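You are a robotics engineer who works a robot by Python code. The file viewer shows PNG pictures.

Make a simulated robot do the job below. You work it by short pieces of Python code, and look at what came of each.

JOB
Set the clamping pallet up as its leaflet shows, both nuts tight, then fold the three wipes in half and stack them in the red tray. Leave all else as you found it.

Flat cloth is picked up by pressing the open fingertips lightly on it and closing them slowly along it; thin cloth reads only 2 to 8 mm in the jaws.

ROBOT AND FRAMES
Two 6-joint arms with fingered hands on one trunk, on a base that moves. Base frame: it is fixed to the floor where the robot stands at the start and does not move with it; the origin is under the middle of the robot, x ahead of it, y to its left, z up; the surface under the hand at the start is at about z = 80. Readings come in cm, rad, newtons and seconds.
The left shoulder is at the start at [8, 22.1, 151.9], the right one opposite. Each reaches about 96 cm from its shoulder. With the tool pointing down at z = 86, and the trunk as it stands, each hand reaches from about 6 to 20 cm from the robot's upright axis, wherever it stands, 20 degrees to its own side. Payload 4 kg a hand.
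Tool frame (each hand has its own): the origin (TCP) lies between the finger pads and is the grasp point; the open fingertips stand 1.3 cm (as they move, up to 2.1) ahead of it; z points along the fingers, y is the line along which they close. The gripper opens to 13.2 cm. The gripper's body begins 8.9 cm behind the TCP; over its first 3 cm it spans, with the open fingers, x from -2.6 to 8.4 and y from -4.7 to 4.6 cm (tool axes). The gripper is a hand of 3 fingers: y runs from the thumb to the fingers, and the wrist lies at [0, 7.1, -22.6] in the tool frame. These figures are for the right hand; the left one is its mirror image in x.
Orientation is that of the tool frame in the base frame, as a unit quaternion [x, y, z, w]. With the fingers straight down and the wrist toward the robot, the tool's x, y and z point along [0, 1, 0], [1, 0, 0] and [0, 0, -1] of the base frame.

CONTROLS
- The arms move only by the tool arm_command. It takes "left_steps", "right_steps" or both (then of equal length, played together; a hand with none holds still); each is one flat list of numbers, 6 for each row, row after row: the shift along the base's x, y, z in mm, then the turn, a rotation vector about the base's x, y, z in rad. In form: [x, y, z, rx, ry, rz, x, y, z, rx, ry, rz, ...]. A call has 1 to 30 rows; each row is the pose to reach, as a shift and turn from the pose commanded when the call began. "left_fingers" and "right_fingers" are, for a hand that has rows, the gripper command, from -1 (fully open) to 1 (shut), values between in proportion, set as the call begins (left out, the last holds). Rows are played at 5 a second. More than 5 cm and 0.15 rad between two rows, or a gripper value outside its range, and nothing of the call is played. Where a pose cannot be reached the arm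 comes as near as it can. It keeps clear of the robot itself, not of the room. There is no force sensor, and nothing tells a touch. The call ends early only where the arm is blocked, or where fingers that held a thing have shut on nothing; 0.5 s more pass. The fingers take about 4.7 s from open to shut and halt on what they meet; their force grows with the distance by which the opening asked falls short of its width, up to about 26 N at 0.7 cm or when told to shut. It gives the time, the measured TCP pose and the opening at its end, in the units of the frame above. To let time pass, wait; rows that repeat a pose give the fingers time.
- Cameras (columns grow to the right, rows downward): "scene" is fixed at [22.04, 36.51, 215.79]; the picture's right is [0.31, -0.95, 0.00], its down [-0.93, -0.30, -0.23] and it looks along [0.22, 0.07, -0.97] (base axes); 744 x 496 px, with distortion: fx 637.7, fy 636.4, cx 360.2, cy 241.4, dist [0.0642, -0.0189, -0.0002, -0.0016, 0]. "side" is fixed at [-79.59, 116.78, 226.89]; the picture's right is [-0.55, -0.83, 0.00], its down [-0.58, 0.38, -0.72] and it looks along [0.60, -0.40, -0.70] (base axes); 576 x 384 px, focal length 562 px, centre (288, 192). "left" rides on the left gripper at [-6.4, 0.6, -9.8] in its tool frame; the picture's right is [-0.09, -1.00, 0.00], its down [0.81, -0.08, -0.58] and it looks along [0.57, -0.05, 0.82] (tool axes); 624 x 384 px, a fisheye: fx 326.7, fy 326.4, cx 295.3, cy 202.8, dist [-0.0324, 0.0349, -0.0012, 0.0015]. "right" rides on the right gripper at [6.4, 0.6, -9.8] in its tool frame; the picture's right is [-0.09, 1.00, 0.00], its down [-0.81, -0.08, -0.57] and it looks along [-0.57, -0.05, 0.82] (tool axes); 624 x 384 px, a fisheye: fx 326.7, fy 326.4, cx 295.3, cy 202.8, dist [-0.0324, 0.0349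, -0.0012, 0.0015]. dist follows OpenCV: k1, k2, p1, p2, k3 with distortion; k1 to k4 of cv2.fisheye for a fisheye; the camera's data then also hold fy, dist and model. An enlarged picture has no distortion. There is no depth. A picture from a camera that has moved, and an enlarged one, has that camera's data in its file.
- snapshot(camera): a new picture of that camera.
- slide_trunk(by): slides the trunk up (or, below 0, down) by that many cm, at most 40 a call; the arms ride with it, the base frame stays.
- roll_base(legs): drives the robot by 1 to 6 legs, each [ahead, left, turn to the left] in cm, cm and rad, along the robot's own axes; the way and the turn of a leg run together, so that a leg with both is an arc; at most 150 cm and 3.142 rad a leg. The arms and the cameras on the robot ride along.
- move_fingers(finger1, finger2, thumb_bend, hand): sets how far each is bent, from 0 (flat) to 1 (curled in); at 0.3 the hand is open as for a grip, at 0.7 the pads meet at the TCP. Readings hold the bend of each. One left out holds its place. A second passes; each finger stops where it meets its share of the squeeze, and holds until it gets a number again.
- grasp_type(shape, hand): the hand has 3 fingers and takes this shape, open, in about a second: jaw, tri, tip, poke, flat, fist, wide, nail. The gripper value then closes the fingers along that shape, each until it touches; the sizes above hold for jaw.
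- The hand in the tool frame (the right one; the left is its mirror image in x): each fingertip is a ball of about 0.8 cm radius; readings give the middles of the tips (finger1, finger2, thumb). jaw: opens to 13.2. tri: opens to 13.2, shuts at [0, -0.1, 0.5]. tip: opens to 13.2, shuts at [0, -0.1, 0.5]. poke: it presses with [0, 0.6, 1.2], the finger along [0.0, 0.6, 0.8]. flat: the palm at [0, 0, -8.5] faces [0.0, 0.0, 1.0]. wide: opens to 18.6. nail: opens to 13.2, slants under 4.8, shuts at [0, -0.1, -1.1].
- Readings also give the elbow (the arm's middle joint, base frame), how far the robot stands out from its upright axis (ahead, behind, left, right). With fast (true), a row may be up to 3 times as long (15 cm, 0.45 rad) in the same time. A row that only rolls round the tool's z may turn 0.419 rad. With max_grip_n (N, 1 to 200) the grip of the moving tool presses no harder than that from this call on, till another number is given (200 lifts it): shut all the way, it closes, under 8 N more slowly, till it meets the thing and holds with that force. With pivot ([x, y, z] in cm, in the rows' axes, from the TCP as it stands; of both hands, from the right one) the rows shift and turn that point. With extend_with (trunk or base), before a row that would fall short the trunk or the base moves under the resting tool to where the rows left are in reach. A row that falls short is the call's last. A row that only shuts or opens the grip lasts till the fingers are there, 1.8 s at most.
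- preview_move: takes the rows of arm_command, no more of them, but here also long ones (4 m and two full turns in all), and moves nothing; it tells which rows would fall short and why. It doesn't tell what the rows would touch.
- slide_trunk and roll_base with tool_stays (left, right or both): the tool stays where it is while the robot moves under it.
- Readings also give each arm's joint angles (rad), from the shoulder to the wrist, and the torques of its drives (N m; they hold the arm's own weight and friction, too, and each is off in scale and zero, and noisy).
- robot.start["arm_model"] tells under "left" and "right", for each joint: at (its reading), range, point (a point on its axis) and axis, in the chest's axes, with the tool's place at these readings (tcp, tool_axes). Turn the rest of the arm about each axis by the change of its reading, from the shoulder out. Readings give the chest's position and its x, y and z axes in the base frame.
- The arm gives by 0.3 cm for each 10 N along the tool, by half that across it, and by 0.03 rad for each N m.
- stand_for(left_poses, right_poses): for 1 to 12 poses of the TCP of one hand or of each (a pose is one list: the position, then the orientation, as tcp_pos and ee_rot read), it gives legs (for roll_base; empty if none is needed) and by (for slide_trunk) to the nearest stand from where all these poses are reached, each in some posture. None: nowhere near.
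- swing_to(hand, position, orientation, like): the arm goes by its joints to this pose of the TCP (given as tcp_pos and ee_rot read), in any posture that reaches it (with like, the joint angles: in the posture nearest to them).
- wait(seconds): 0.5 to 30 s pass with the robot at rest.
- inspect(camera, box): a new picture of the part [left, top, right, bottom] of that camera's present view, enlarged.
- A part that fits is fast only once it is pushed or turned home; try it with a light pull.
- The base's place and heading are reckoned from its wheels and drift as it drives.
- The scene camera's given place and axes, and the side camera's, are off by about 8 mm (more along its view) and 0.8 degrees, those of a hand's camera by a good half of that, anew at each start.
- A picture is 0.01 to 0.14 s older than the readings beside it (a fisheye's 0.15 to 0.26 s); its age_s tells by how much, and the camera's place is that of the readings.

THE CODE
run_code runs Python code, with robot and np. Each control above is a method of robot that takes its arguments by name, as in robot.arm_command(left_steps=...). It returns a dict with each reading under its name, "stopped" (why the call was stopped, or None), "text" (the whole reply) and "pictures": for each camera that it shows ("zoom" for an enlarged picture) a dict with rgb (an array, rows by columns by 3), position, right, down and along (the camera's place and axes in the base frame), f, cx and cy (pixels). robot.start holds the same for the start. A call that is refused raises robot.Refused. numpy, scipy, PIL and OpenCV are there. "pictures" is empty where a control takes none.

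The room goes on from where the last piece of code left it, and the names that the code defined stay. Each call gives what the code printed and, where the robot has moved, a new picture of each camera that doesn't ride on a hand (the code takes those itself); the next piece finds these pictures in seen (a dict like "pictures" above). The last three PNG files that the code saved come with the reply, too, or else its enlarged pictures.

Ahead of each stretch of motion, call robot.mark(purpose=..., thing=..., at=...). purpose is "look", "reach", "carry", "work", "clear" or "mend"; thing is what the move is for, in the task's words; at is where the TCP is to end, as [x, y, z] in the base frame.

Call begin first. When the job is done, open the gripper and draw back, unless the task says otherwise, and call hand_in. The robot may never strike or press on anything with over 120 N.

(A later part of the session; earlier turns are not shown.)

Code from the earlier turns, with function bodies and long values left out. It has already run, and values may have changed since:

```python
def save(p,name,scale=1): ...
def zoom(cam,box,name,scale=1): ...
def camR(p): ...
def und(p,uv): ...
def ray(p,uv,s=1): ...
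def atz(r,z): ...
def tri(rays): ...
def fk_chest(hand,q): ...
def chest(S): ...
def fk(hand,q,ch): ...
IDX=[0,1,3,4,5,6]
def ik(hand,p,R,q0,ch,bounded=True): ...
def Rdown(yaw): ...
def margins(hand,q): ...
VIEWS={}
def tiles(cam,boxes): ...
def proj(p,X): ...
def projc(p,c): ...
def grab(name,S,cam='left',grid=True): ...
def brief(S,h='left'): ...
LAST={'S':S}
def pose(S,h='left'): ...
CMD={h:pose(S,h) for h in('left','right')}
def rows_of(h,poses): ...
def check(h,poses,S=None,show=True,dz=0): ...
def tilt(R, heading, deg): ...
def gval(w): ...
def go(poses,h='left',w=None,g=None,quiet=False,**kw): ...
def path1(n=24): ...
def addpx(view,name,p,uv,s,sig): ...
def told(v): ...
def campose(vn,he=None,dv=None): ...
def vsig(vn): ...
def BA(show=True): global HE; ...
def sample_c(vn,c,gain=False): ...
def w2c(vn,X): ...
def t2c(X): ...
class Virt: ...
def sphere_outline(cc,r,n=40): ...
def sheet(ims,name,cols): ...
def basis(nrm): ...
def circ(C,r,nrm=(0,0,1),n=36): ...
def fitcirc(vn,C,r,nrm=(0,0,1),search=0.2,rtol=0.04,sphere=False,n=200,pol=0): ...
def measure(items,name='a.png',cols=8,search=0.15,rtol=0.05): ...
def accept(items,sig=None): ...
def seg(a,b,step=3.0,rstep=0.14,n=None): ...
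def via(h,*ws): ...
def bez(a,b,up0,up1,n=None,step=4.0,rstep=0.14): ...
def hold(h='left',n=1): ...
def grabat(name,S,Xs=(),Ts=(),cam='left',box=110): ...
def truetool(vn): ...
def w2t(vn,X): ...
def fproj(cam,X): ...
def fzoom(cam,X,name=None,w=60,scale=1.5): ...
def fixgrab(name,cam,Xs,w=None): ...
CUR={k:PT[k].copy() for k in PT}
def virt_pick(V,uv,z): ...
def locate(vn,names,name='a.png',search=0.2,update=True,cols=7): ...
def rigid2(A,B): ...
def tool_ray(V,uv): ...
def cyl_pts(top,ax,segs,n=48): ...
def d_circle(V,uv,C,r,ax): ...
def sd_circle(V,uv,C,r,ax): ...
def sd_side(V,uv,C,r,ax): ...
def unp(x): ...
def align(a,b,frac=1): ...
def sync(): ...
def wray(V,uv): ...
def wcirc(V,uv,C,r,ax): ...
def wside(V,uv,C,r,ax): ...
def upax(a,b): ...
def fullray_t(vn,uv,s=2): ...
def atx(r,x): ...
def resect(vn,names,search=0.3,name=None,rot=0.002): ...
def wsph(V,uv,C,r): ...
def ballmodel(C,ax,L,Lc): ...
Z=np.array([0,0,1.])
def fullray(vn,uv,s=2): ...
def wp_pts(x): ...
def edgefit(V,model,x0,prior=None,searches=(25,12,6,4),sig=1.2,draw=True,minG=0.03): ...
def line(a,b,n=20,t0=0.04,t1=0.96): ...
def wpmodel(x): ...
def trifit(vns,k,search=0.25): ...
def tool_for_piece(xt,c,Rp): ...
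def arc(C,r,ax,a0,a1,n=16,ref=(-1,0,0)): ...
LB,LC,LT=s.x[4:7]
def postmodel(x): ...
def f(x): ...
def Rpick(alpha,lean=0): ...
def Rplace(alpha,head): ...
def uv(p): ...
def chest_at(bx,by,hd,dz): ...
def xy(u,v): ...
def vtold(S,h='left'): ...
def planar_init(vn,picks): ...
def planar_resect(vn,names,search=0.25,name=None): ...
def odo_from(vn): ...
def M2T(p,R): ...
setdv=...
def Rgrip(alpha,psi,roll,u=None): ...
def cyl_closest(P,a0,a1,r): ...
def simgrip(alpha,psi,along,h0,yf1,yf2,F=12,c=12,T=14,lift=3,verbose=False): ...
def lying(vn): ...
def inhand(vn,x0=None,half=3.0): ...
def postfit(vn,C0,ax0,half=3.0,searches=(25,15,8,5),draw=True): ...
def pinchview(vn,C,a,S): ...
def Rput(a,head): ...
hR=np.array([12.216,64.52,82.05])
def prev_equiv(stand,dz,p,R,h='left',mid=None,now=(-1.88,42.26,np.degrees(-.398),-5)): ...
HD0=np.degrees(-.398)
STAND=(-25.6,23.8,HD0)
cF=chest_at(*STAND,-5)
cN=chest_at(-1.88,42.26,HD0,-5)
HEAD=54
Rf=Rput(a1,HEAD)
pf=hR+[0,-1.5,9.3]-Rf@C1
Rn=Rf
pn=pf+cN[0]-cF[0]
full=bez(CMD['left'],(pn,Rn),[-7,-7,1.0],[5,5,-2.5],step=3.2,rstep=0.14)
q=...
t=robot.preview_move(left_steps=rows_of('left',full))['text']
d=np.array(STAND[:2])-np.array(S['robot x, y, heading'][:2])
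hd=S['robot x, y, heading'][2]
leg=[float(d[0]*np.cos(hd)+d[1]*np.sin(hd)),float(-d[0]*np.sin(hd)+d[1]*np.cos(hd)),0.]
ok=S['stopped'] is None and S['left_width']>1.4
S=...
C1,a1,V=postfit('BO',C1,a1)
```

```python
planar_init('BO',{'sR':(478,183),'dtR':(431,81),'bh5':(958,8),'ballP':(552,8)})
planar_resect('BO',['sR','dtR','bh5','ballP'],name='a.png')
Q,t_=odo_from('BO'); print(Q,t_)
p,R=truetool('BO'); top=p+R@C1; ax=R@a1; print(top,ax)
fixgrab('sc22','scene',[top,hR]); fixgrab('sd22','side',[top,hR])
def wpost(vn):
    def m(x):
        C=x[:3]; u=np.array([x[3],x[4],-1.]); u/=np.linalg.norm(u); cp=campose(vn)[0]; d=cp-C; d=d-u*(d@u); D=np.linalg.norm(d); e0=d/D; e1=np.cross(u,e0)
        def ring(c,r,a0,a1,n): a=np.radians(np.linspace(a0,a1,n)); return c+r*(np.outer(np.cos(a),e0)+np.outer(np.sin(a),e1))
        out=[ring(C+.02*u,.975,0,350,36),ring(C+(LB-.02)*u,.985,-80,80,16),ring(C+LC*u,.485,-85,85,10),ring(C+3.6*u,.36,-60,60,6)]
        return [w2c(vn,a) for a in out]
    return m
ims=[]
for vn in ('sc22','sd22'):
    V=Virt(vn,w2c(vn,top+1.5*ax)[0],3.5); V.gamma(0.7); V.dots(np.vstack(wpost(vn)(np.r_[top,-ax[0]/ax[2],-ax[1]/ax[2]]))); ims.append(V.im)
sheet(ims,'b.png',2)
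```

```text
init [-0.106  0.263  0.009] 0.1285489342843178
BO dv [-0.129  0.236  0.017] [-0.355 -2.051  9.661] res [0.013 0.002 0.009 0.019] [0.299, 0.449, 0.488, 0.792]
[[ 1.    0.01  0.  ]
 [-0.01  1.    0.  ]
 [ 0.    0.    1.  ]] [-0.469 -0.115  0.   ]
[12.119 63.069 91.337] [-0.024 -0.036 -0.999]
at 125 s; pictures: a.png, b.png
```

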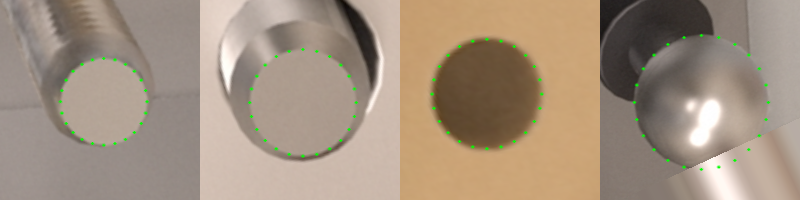

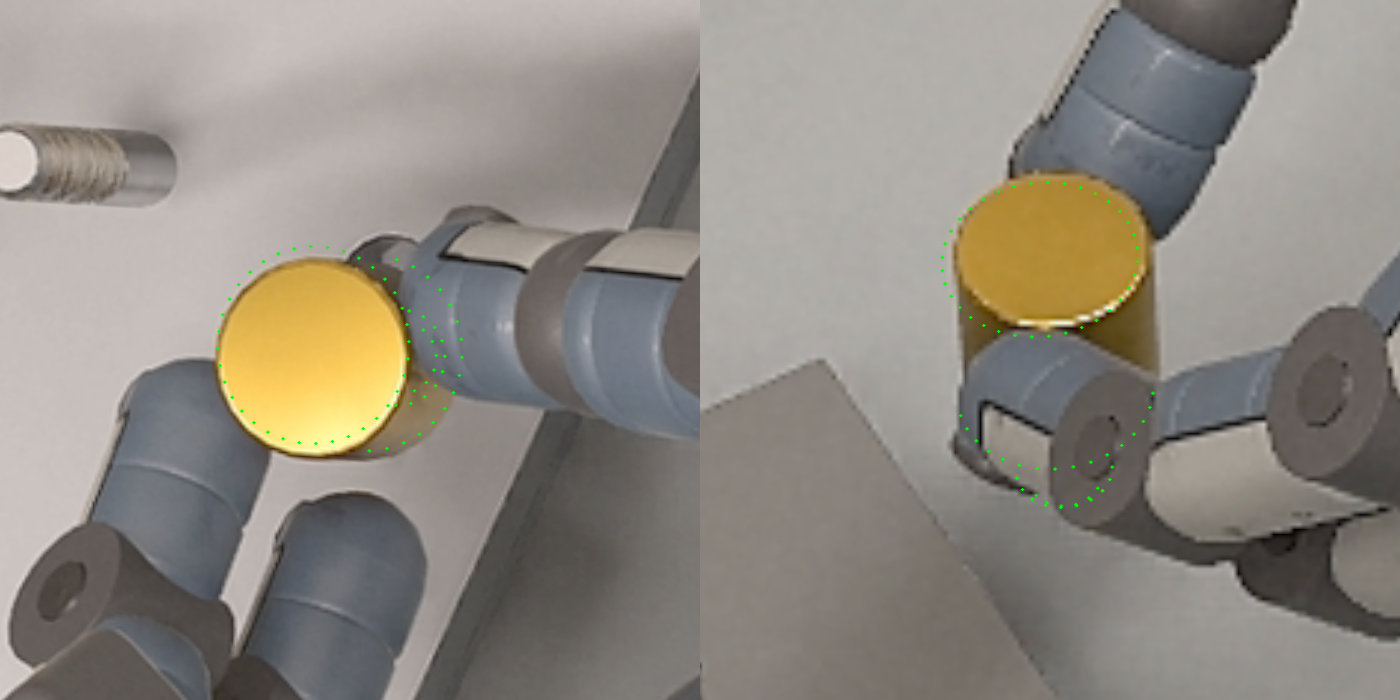

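```python
def topfit(vns,C0,r=.975,name=None,search=.3):
    rays=[];ims=[]
    for vn in vns:
        C,rr,im=fitcirc(vn,C0,r,search=search,rtol=.04); p=campose(vn)[0]; rays.append((p,(C-p)/np.linalg.norm(C-p))); ims.append(im)
    if name: sheet(ims,name,len(ims))
    return tri(rays)
r=topfit(['sc22','sd22'],top,name='a.png'); print(r)
topF=np.array(r[0] if isinstance(r,tuple) else r); print(topF-top)
t_=t_-Q@np.r_[(topF-top)[:2],0]; print(t_)
aH=(a1+np.array([.66,.152,.736]))/2; aH/=np.linalg.norm(aH)
Rf=Rput(aH,54)
def putpose(h,off=(0,0)): return M2T(hR+[off[0],off[1],h]-Rf@C1,Rf)
tgt=putpose(4.1)
path=bez(CMD['left'],tgt,[0,0.3,-1.0],[0,0,2.0],n=7)+[tgt]
robot.mark(purpose='carry',thing='brass post',at=[float(a) for a in putpose(2.95)[0]])
S=go(path)
grabat('BP',S,Xs=[CUR['sR'],CUR['dtR'],CUR['pc2']],Ts=[(-0.8,0.5,.5),(0.3,0.8,1.5)]); setdv('BP')
C1,a1,V=postfit('BP',C1,a1); print(C1,a1); ims=[V.im]
p,R=truetool('BP'); top=p+R@C1; ax=R@a1; print(top,ax)
fixgrab('sc23','scene',[top,hR]); fixgrab('sd23','side',[top,hR])
print(topfit(['sc23','sd23'],top))
for vn in ('sc23','sd23'):
    V=Virt(vn,w2c(vn,top+2*ax)[0],3.5); V.gamma(0.7); V.dots(np.vstack(wpost(vn)(np.r_[top,-ax[0]/ax[2],-ax[1]/ax[2]]))); V.dots(w2c(vn,circ(hR,.56)),(255,0,0)); ims.append(V.im)
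sheet(ims,'b.png',2)
```

```text
(array([12.022, 62.988, 91.52 ]), [np.float64(0.008493237520193611), np.float64(0.008493237520178575)])
[-0.097 -0.081  0.183]
[-0.37  -0.035  0.   ]
t 127.5 stop None pos [12.68 63.45 85.58] dp [ 0.122  0.216 -0.111] dR [-0.005 -0.002 -0.001] w 1.68 chestz 146.81
   q [1.508, -0.586, 0.0, 1.892, 1.18, -0.915, 0.735] tq [1.55, -1.21, -1.32, 7.77, 0.43, -0.01, -0.2] tips [[-1.22, 2.12, 0.67], [1.17, 2.33, 0.55], [0.03, -0.81, 0.41]]
grab BP 0.6 s
edges 66 / 66 median px 0.37
[-1.138  0.482  0.339] [0.702 0.186 0.688]
[12.347 64.751 86.016] [-0.047 -0.027 -0.999]
(array([12.37 , 64.743, 86.166]), [np.float64(0.0016070986531003804), np.float64(0.001607098653121698)])
at 127 s; pictures: scene, side, a.png, b.png
```

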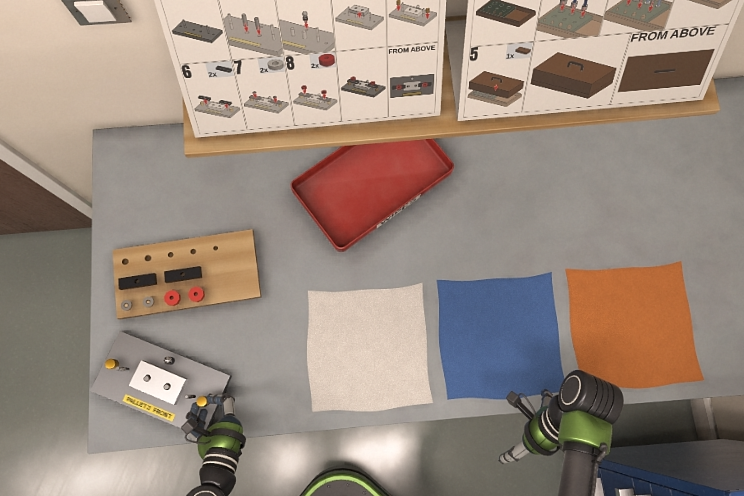

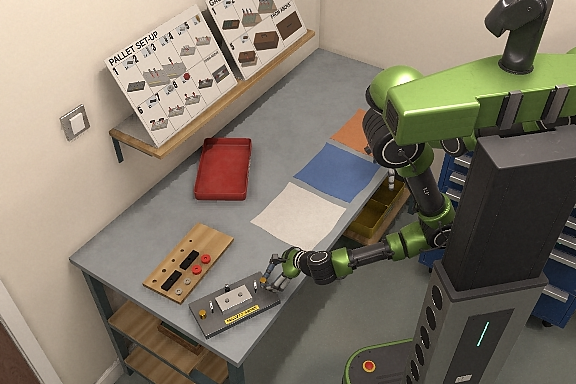

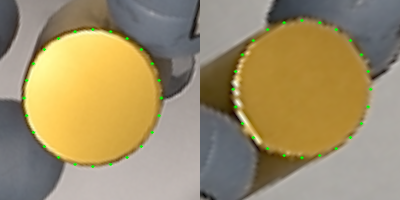

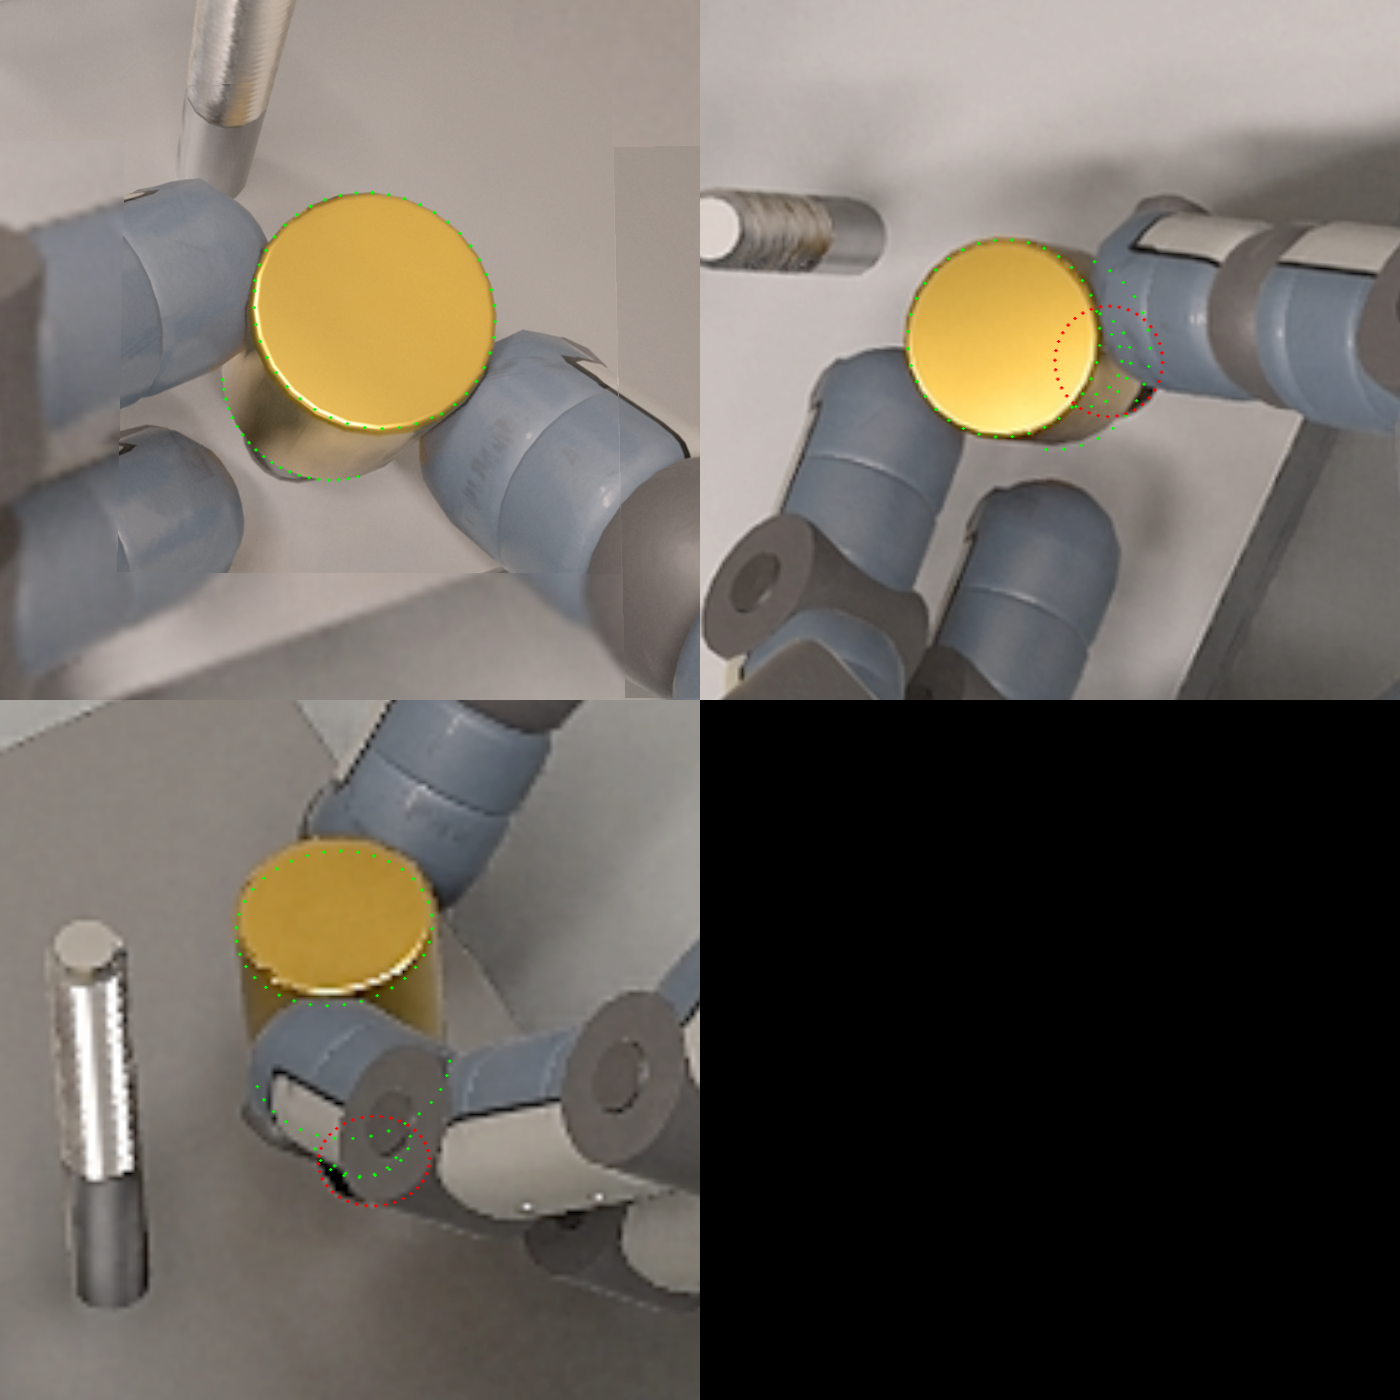

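```python
topF=np.array([12.37,64.743,86.166]); ims=[]
for vn,T in (('sc23',topF),('sd23',topF),('BP',top)):
    V=Virt(vn,w2c(vn,T-[0,0,1.5])[0],1.9); V.gamma(0.8); m=wpost(vn)(np.r_[T,0,0]); V.dots(np.vstack(m[:2])); V.dots(w2c(vn,circ(hR,.56)),(255,0,0)); ims.append(V.im)
sheet(ims,'b.png',2)
```

```text
at 127 s; pictures: b.png
```

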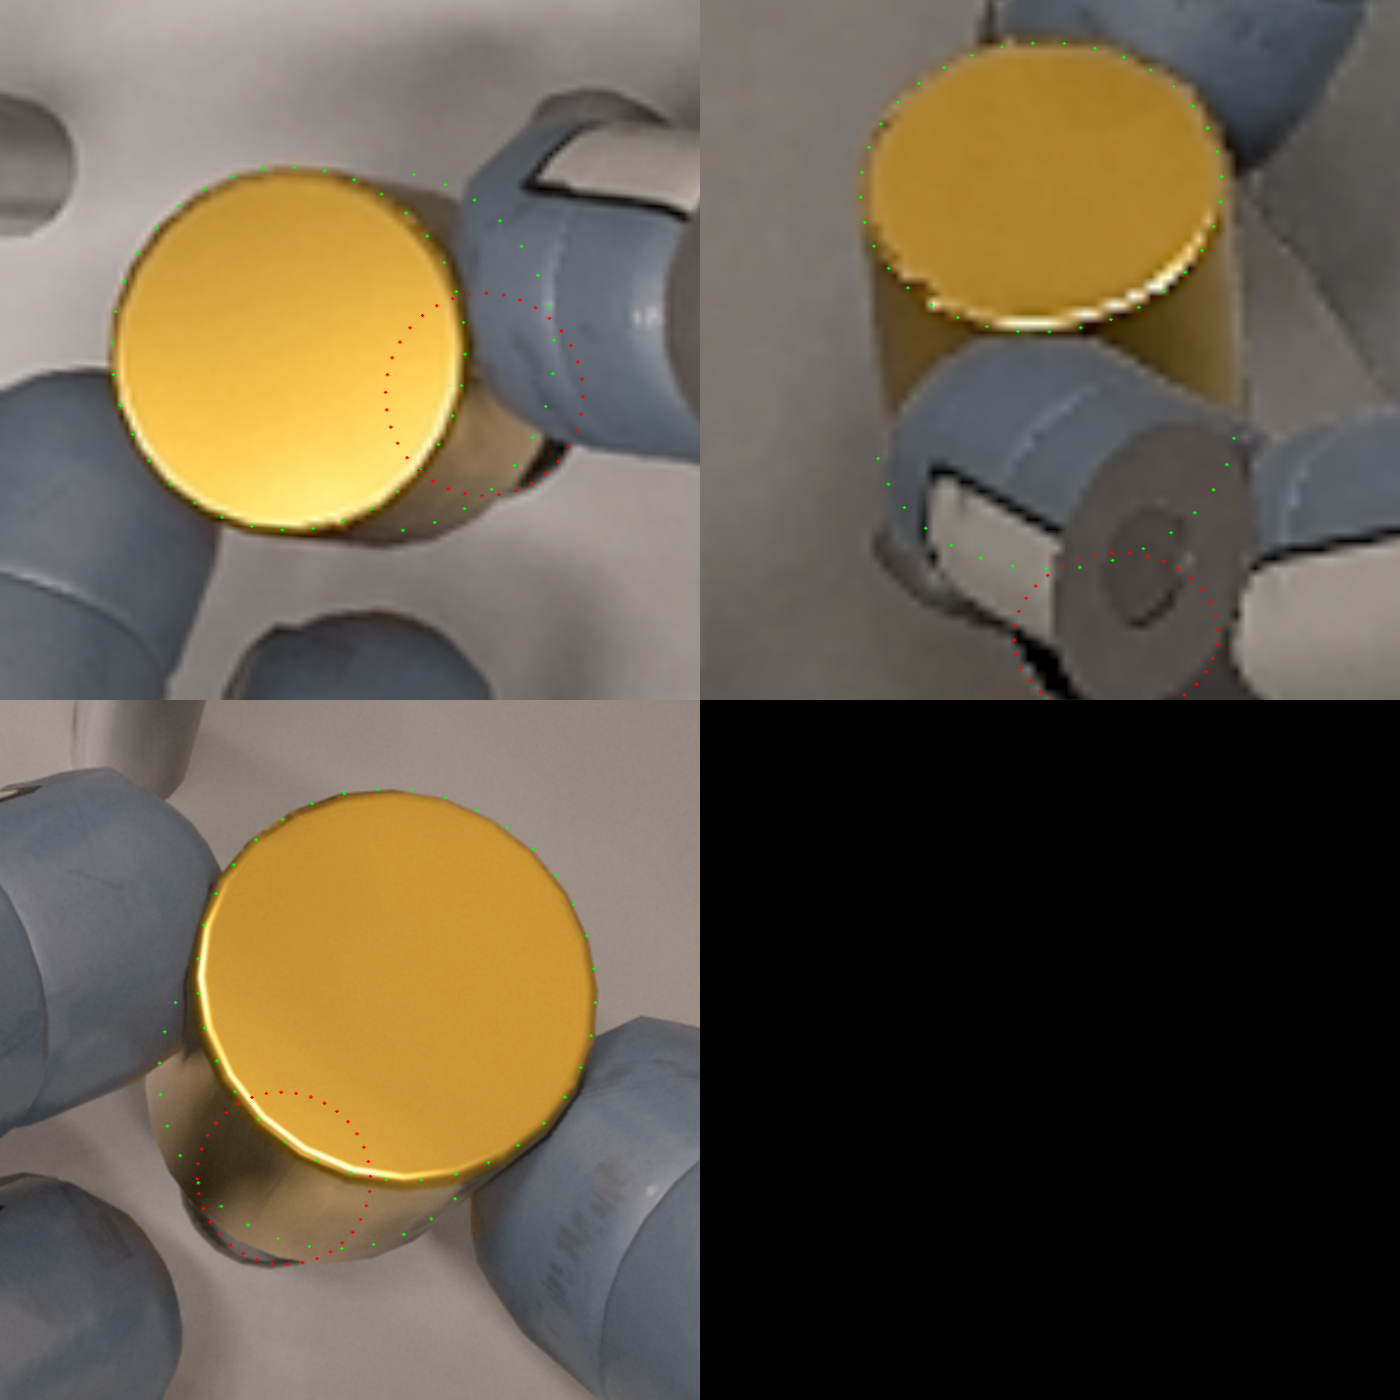

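```python
axW=np.array([-0.033,-0.018,-1]); axW/=np.linalg.norm(axW); tipW=topF+3.5*axW
dR=align(axW,-Z); dR=dR if np.shape(dR)==(3,3) else dR.as_matrix()
p0,R0=CMD['left']; pT,_=told(VIEWS['BP']); tipT=Q@tipW+t_
sh=Q@np.r_[hR[:2]+[-0.015,0]-tipW[:2],0]; print(sh)
p1=p0+(tipT+dR@(pT-tipT)-pT)+sh; R1=dR@R0
path=[(p1+[0,0,z],R1) for z in (-0.05,-0.2,-0.4,-0.65,-0.95,-1.2,-1.25)]
S=go(path)
grabat('BQ',S,Xs=[CUR['sR']],Ts=[(-0.8,0.5,.5),(0.3,0.8,1.5)]); setdv('BQ')
C1,a1,V=postfit('BQ',C1,a1); print(C1,a1); ims=[V.im]
p,R=truetool('BQ'); top=p+R@C1; ax=R@a1; print(top,ax)
fixgrab('sc24','scene',[top,hR]); fixgrab('sd24','side',[top,hR])
topF=topfit(['sc24','sd24'],top)[0]; print(topF)
for vn in ('sc24','sd24'):
    V=Virt(vn,w2c(vn,topF-[0,0,1.5])[0],2.5); V.gamma(0.7); V.dots(np.vstack(wpost(vn)(np.r_[topF,0,0])[:2])); V.dots(w2c(vn,circ(hR,.56)),(255,0,0)); ims.append(V.im)
sheet(ims,'b.png',2)
```

```text
[-0.055 -0.16   0.   ]
t 129.4 stop None pos [12.5  63.26 84.43] dp [0.093 0.237 0.008] dR [-0.001  0.002 -0.002] w 1.68 chestz 146.81
   q [1.531, -0.585, 0.0, 1.833, 1.26, -0.908, 0.618] tq [0.09, -4.88, -1.31, 5.38, 0.27, -0.14, 0.1] tips [[-1.22, 2.12, 0.67], [1.16, 2.25, 0.41], [0.03, -0.81, 0.41]]
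grab BQ 0.6 s
edges 66 / 66 median px 0.36
[-1.131  0.482  0.347] [0.698 0.181 0.693]
[12.166 64.559 84.878] [-0.013 -0.002 -1.   ]
[12.144 64.525 85.038]
at 129 s; pictures: scene, side, b.png
```

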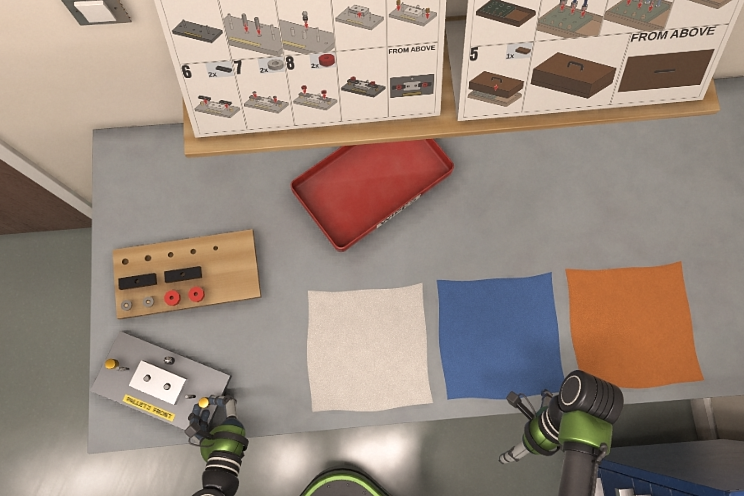

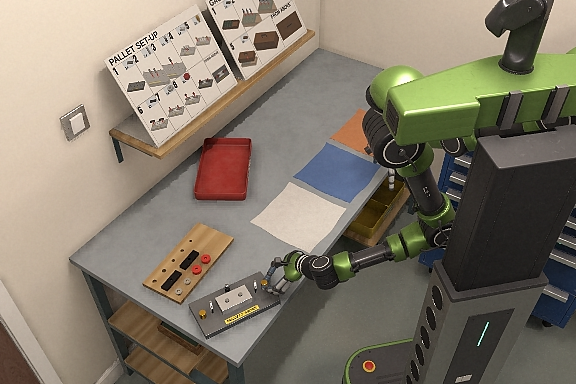

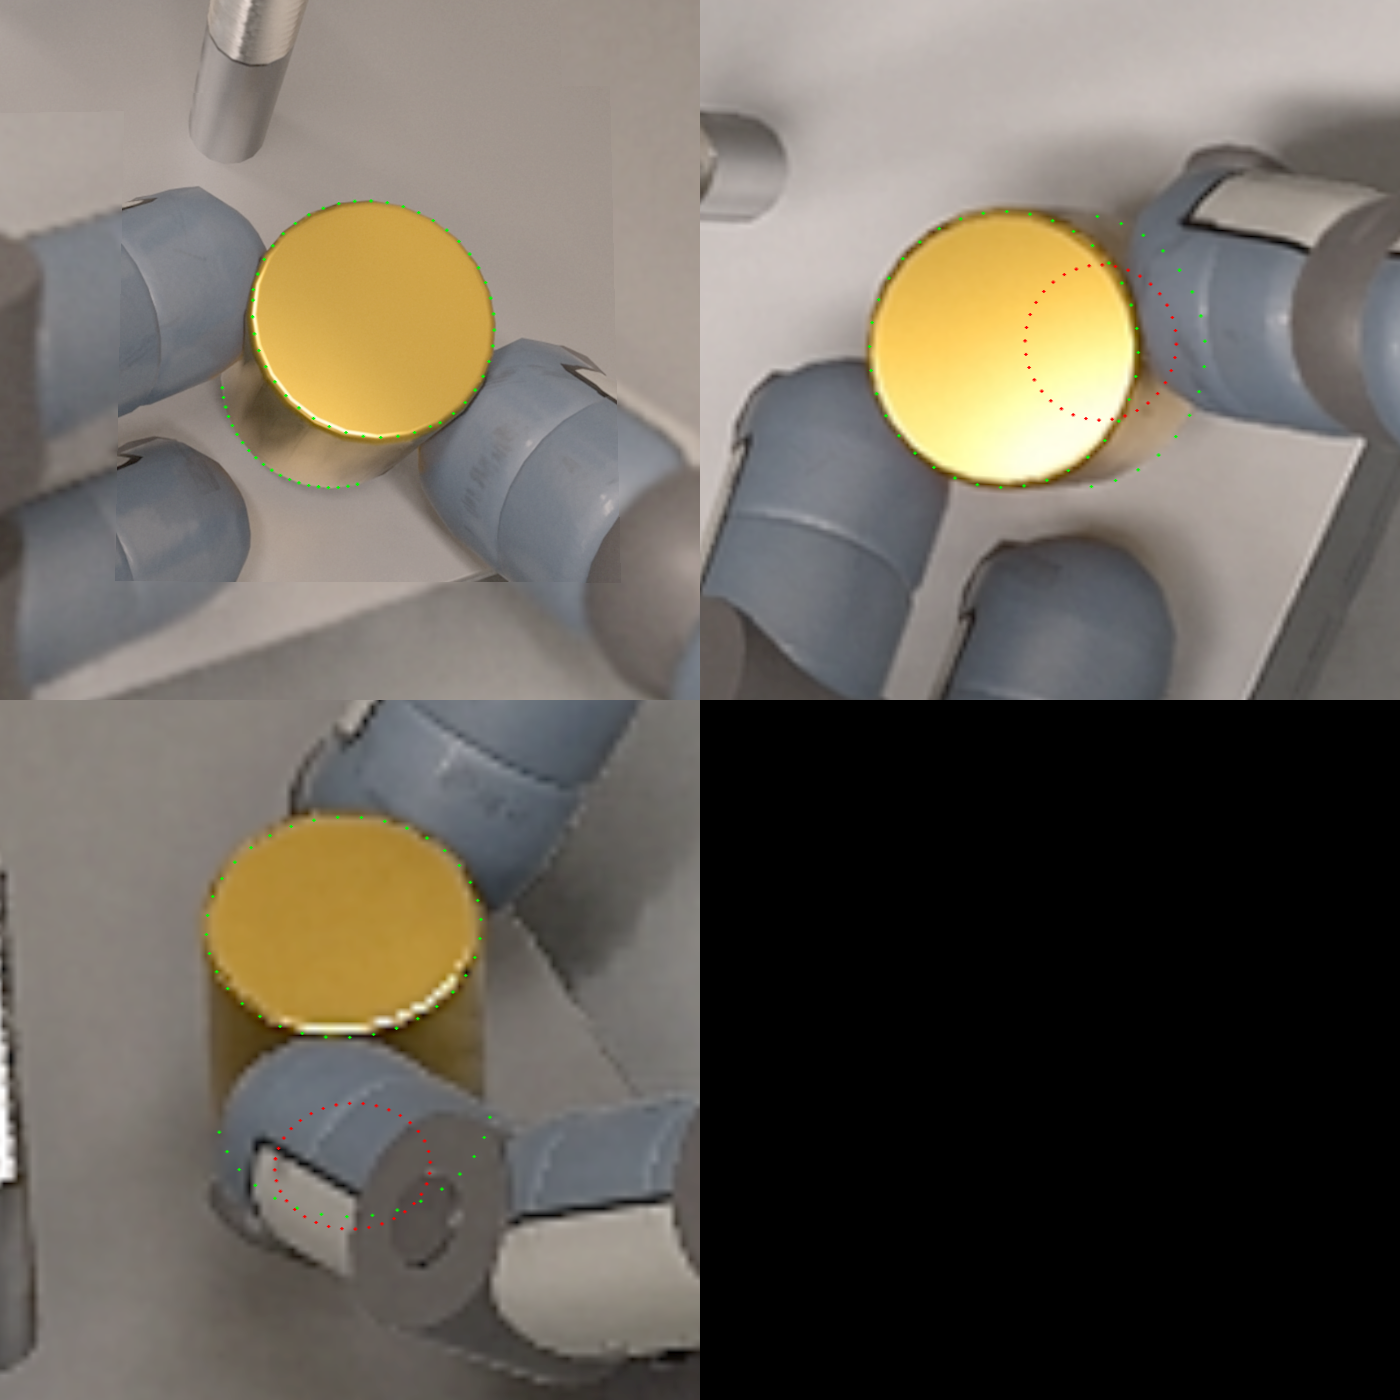

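```python
robot.mark(purpose='clear',thing='brass post',at=S['left_tcp_pos'])
S=robot.move_fingers(finger1=0.575,thumb_bend=0.62,hand='left'); LAST['S']=S; brief(S)
grabat('BR',S,Xs=[CUR['sR']],Ts=[(-0.8,0.5,.5),(0.3,0.8,1.5)]); setdv('BR')
top=hR+[0,0,2.18]
fixgrab('sc25','scene',[top,hR]); fixgrab('sd25','side',[top,hR]); ims=[]
for vn in ('BR','sc25','sd25'):
    V=Virt(vn,w2c(vn,top-[0,0,1])[0],3); V.gamma(0.7); V.dots(np.vstack(wpost(vn)(np.r_[top,0,0])[:2])); ims.append(V.im)
sheet(ims,'b.png',2)
```

```text
t 130.7 stopped None left [12.53, 63.21, 84.42] [-0.505, 0.771, 0.128, 0.366] w 3.63 q [1.529, -0.585, 0.0, 1.833, 1.26, -0.908, 0.618] tq [1.44, -3.81, -1.27, 5.14, 0.13, -0.05, 0.09] tips [[-1.19, 2.88, 0.76], [1.16, 2.25, 0.41], [-0.05, -2.06, 0.34]] chest [-25.06, 23.94, 146.81]
grab BR 0.6 s
at 131 s; pictures: scene, side, b.png
```

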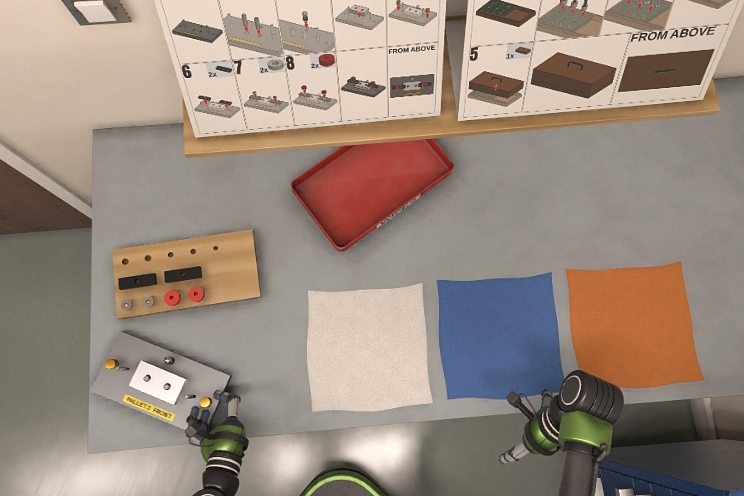

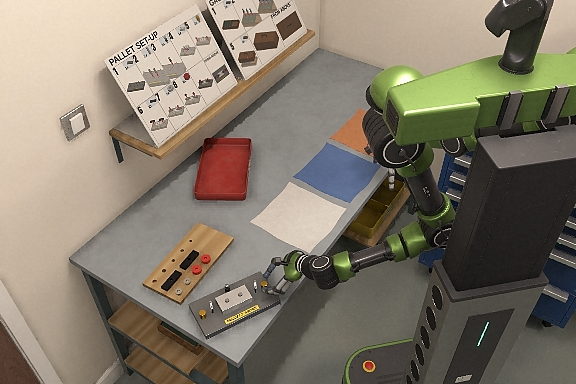

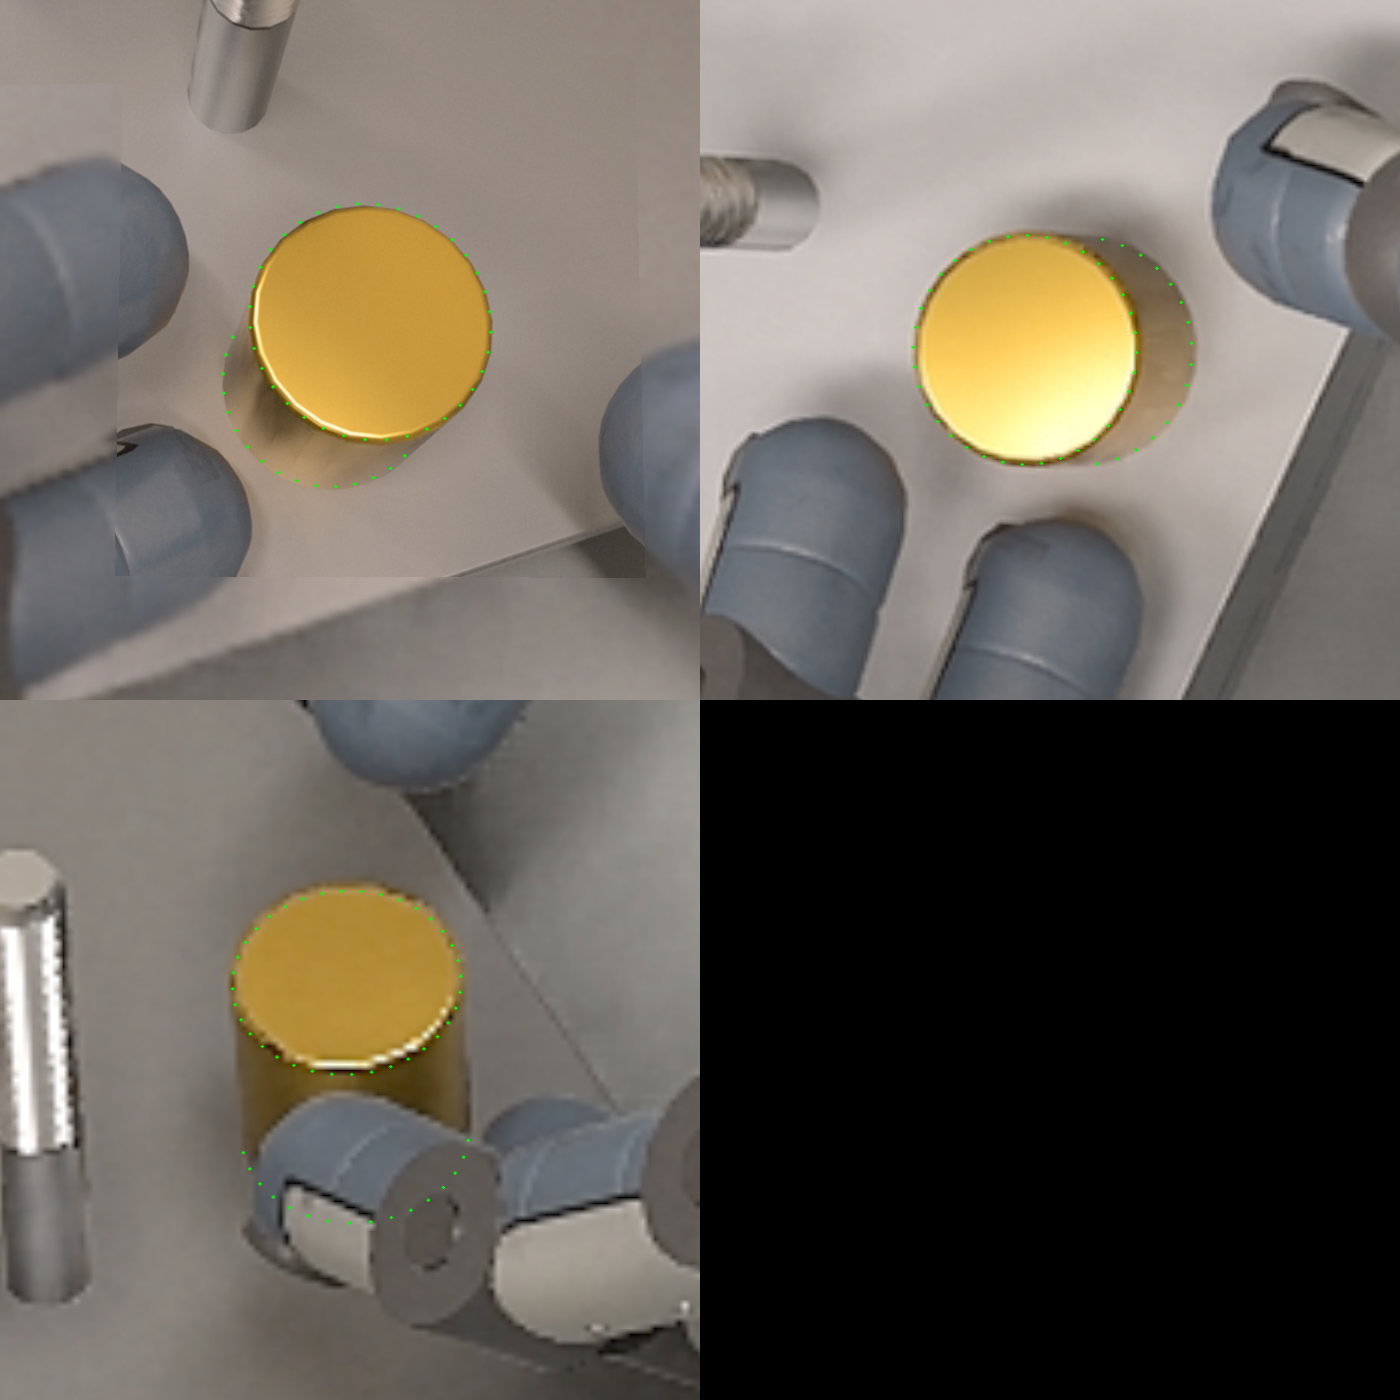

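```python
zoom('scene',[175,55,335,135],'a.png',1.9); zoom('scene',[325,40,445,120],'b.png',1.6); zoom('scene',[105,255,215,325],'c.png',1.8)
```

```text
at 131 s; pictures: a.png, b.png, c.png
```

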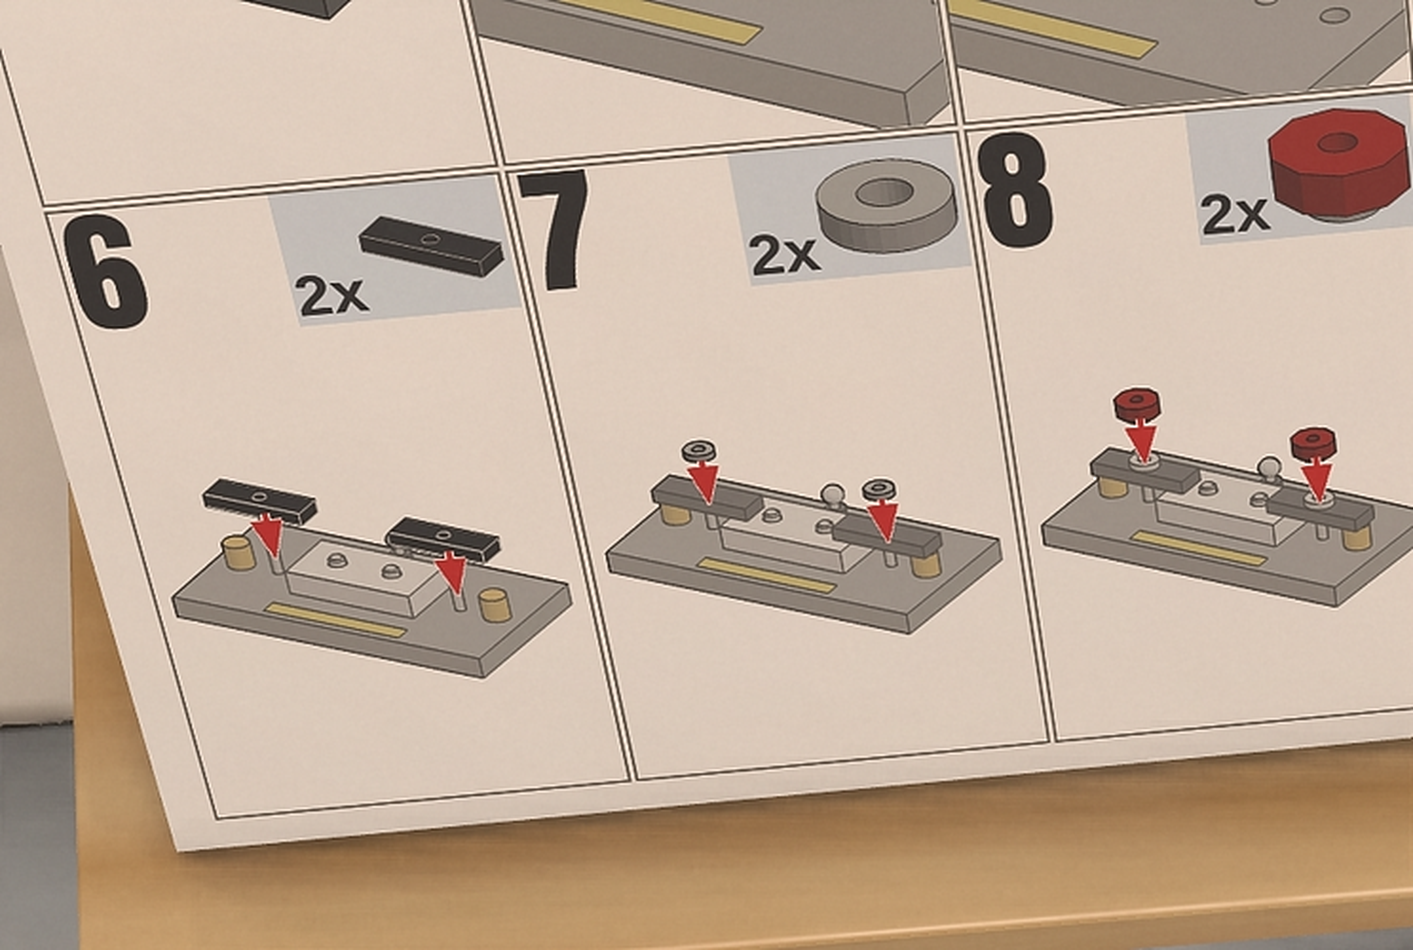

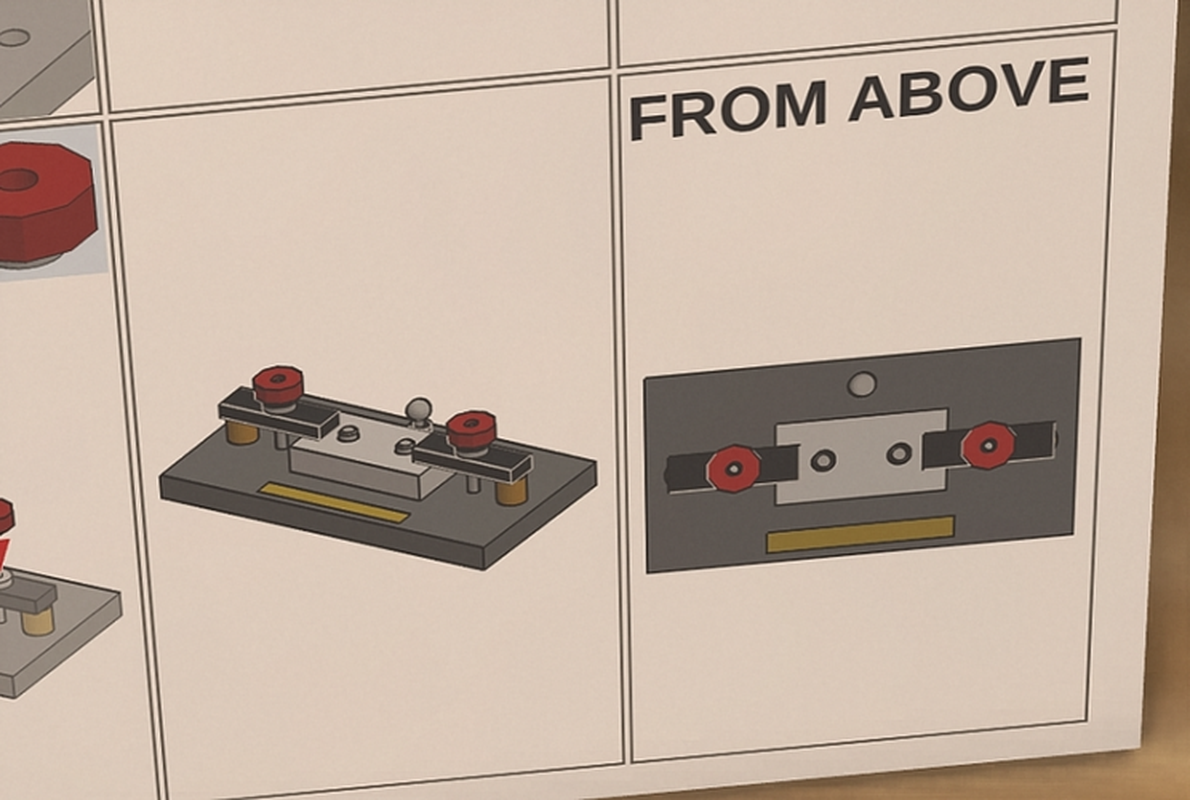

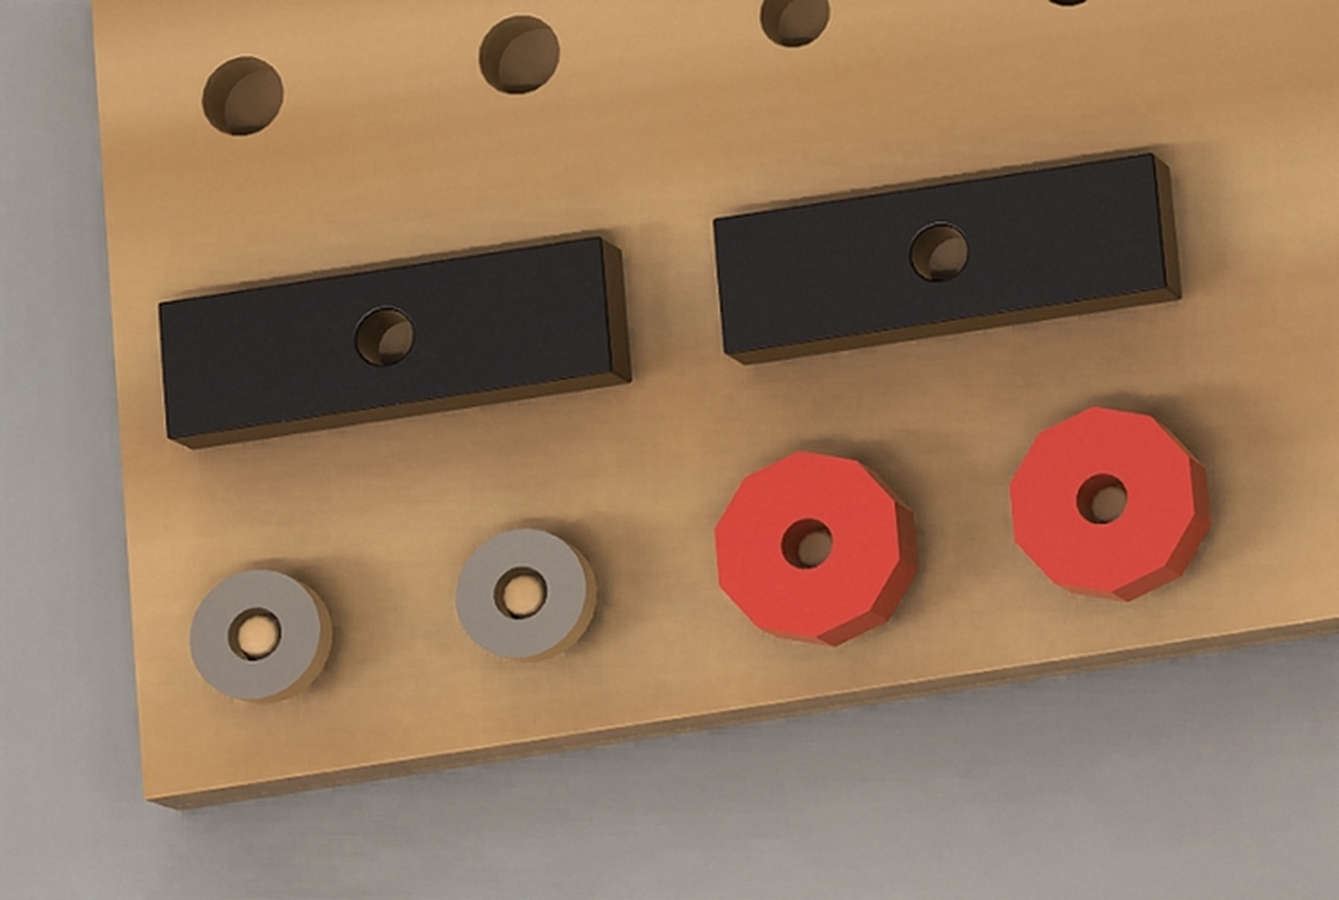

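```python
fixgrab('sc26','scene',[CUR[k] for k in ('st1','st2','w1','w2','n1','n2')]); fixgrab('sd26','side',[CUR[k] for k in ('st1','st2','w1','w2','n1','n2')])
_=locate('sc26',['st1','st2','w1','w2','n1','n2'],name='a.png')
def wstrap(vn,z=None):
    def m(x):
        C=np.array([x[0],x[1],82.87 if z is None else z]); e=np.array([np.cos(x[2]),np.sin(x[2]),0]); f=np.cross(Z,e); L,W=x[3]/2,x[4]/2
        c=[C+L*e+W*f,C-L*e+W*f,C-L*e-W*f,C+L*e-W*f]
        return [w2c(vn,a) for a in [line(c[i],c[(i+1)%4],20 if i%2==0 else 8,.1,.9) for i in range(4)]+[circ(C,.5,n=16)]]
    return m
ims=[]; STH={}
for k in ('st1','st2'):
    V=Virt('sc26',w2c('sc26',CUR[k])[0],4.6); V.gamma(0.5)
    x=edgefit(V,wstrap('sc26'),np.r_[CUR[k][:2],np.radians(117),7.6,2.2],searches=(10,6,4)); print(k,x,np.degrees(x[2])); STH[k]=np.degrees(x[2]); ims.append(V.im)
sheet(ims,'b.png',2)
def fclear(p,R,yf,yt,obs):
    """least gap between the distal and middle links and upright cylinders (centre of top, radius)"""
    segs=[((sx*1.2,yf,.5),(sx*1.2,yf+1.6,-1.0),.8) for sx in(-1,1)]+[((sx*1.2,yf+1.6,-1.0),(sx*1.2,yf+2.9,-4.2),.85) for sx in(-1,1)]+[((0,-yt,.42),(0,-yt-1.45,-1.23),.9),((0,-yt-1.45,-1.23),(0,-yt-2.9,-4.2),1.0)]
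    out=[]
    for C,r in obs:
        best=9
        for a,b,rr in segs:
            for s in np.linspace(0,1,11):
                X=p+R@(np.array(a)*(1-s)+np.array(b)*s); dh=np.linalg.norm((X-C)[:2])-r; dz=X[2]-C[2]
                best=min(best,(np.hypot(max(dh,0),max(dz,0)) if max(dh,dz)>0 else max(dh,dz))-rr)
        out.append(round(float(best),2))
    return out
OBS=[(CUR['w1'],1.11),(CUR['w2'],1.11),(CUR['n1'],1.68),(CUR['n2'],1.68)]
for k in ('st1','st2'):
    R=Rdown(STH[k]+90)
    for yf,push,dz in ((2.1,0,0),(2.0,0,.2),(2.0,0,.4),(2.0,0,.5),(1.85,0,0),(1.85,.3,0),(1.85,.5,0),(1.85,.7,0),(1.85,.9,0)):
        p=np.r_[CUR[k][:2],82.99+dz]-R[:,1]*push; print(k,yf,push,dz,fclear(p,R,yf,2.6,OBS))
```

```text
sc26 st1 [30.844 87.37  82.873] r 0.496 moved [ 0.017 -0.01   0.   ]
sc26 st2 [35.13  78.914 82.872] r 0.498 moved [ 0.003 -0.016  0.   ]
sc26 w1 [25.466 87.426 82.99 ] r 1.099 moved [ 0.014 -0.013  0.   ]
sc26 w2 [27.507 83.427 82.99 ] r 1.098 moved [ 0.009 -0.012  0.   ]
sc26 n1 [29.761 78.969 83.494] r 0.425 moved [ 0.012 -0.017  0.   ]
sc26 n2 [32.01  74.524 83.493] r 0.427 moved [ 0.005 -0.012  0.   ]
edges 72 / 72 median px 0.48
st1 [30.862 87.348  2.041  7.586  2.394] 116.92207577824198
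edges 72 / 72 median px 0.42
st2 [35.15  78.893  2.039  7.584  2.397] 116.84414213239978
st1 2.1 0 0 [0.25, 0.04, 3.4, 8.32]
st1 2.0 0 0.2 [0.44, 0.24, 3.44, 8.34]
st1 2.0 0 0.4 [0.57, 0.38, 3.48, 8.36]
st1 2.0 0 0.5 [0.63, 0.45, 3.5, 8.37]
st1 1.85 0 0 [0.39, 0.2, 3.45, 8.35]
st1 1.85 0.3 0 [0.53, 0.37, 3.52, 8.39]
st1 1.85 0.5 0 [0.65, 0.48, 3.58, 8.42]
st1 1.85 0.7 0 [0.78, 0.6, 3.64, 8.45]
st1 1.85 0.9 0 [0.92, 0.75, 3.71, 8.49]
st2 2.1 0 0 [8.9, 4.49, -0.52, -0.5]
st2 2.0 0 0.2 [8.94, 4.55, -0.33, -0.31]
st2 2.0 0 0.4 [8.96, 4.6, -0.2, -0.18]
st2 2.0 0 0.5 [8.98, 4.62, -0.14, -0.12]
st2 1.85 0 0 [8.93, 4.54, -0.36, -0.35]
st2 1.85 0.3 0 [8.97, 4.6, -0.23, -0.21]
st2 1.85 0.5 0 [9.0, 4.66, -0.12, -0.1]
st2 1.85 0.7 0 [9.0, 4.71, 0.01, 0.03]
st2 1.85 0.9 0 [9.0, 4.78, 0.16, 0.17]
at 131 s; pictures: a.png, b.png
```

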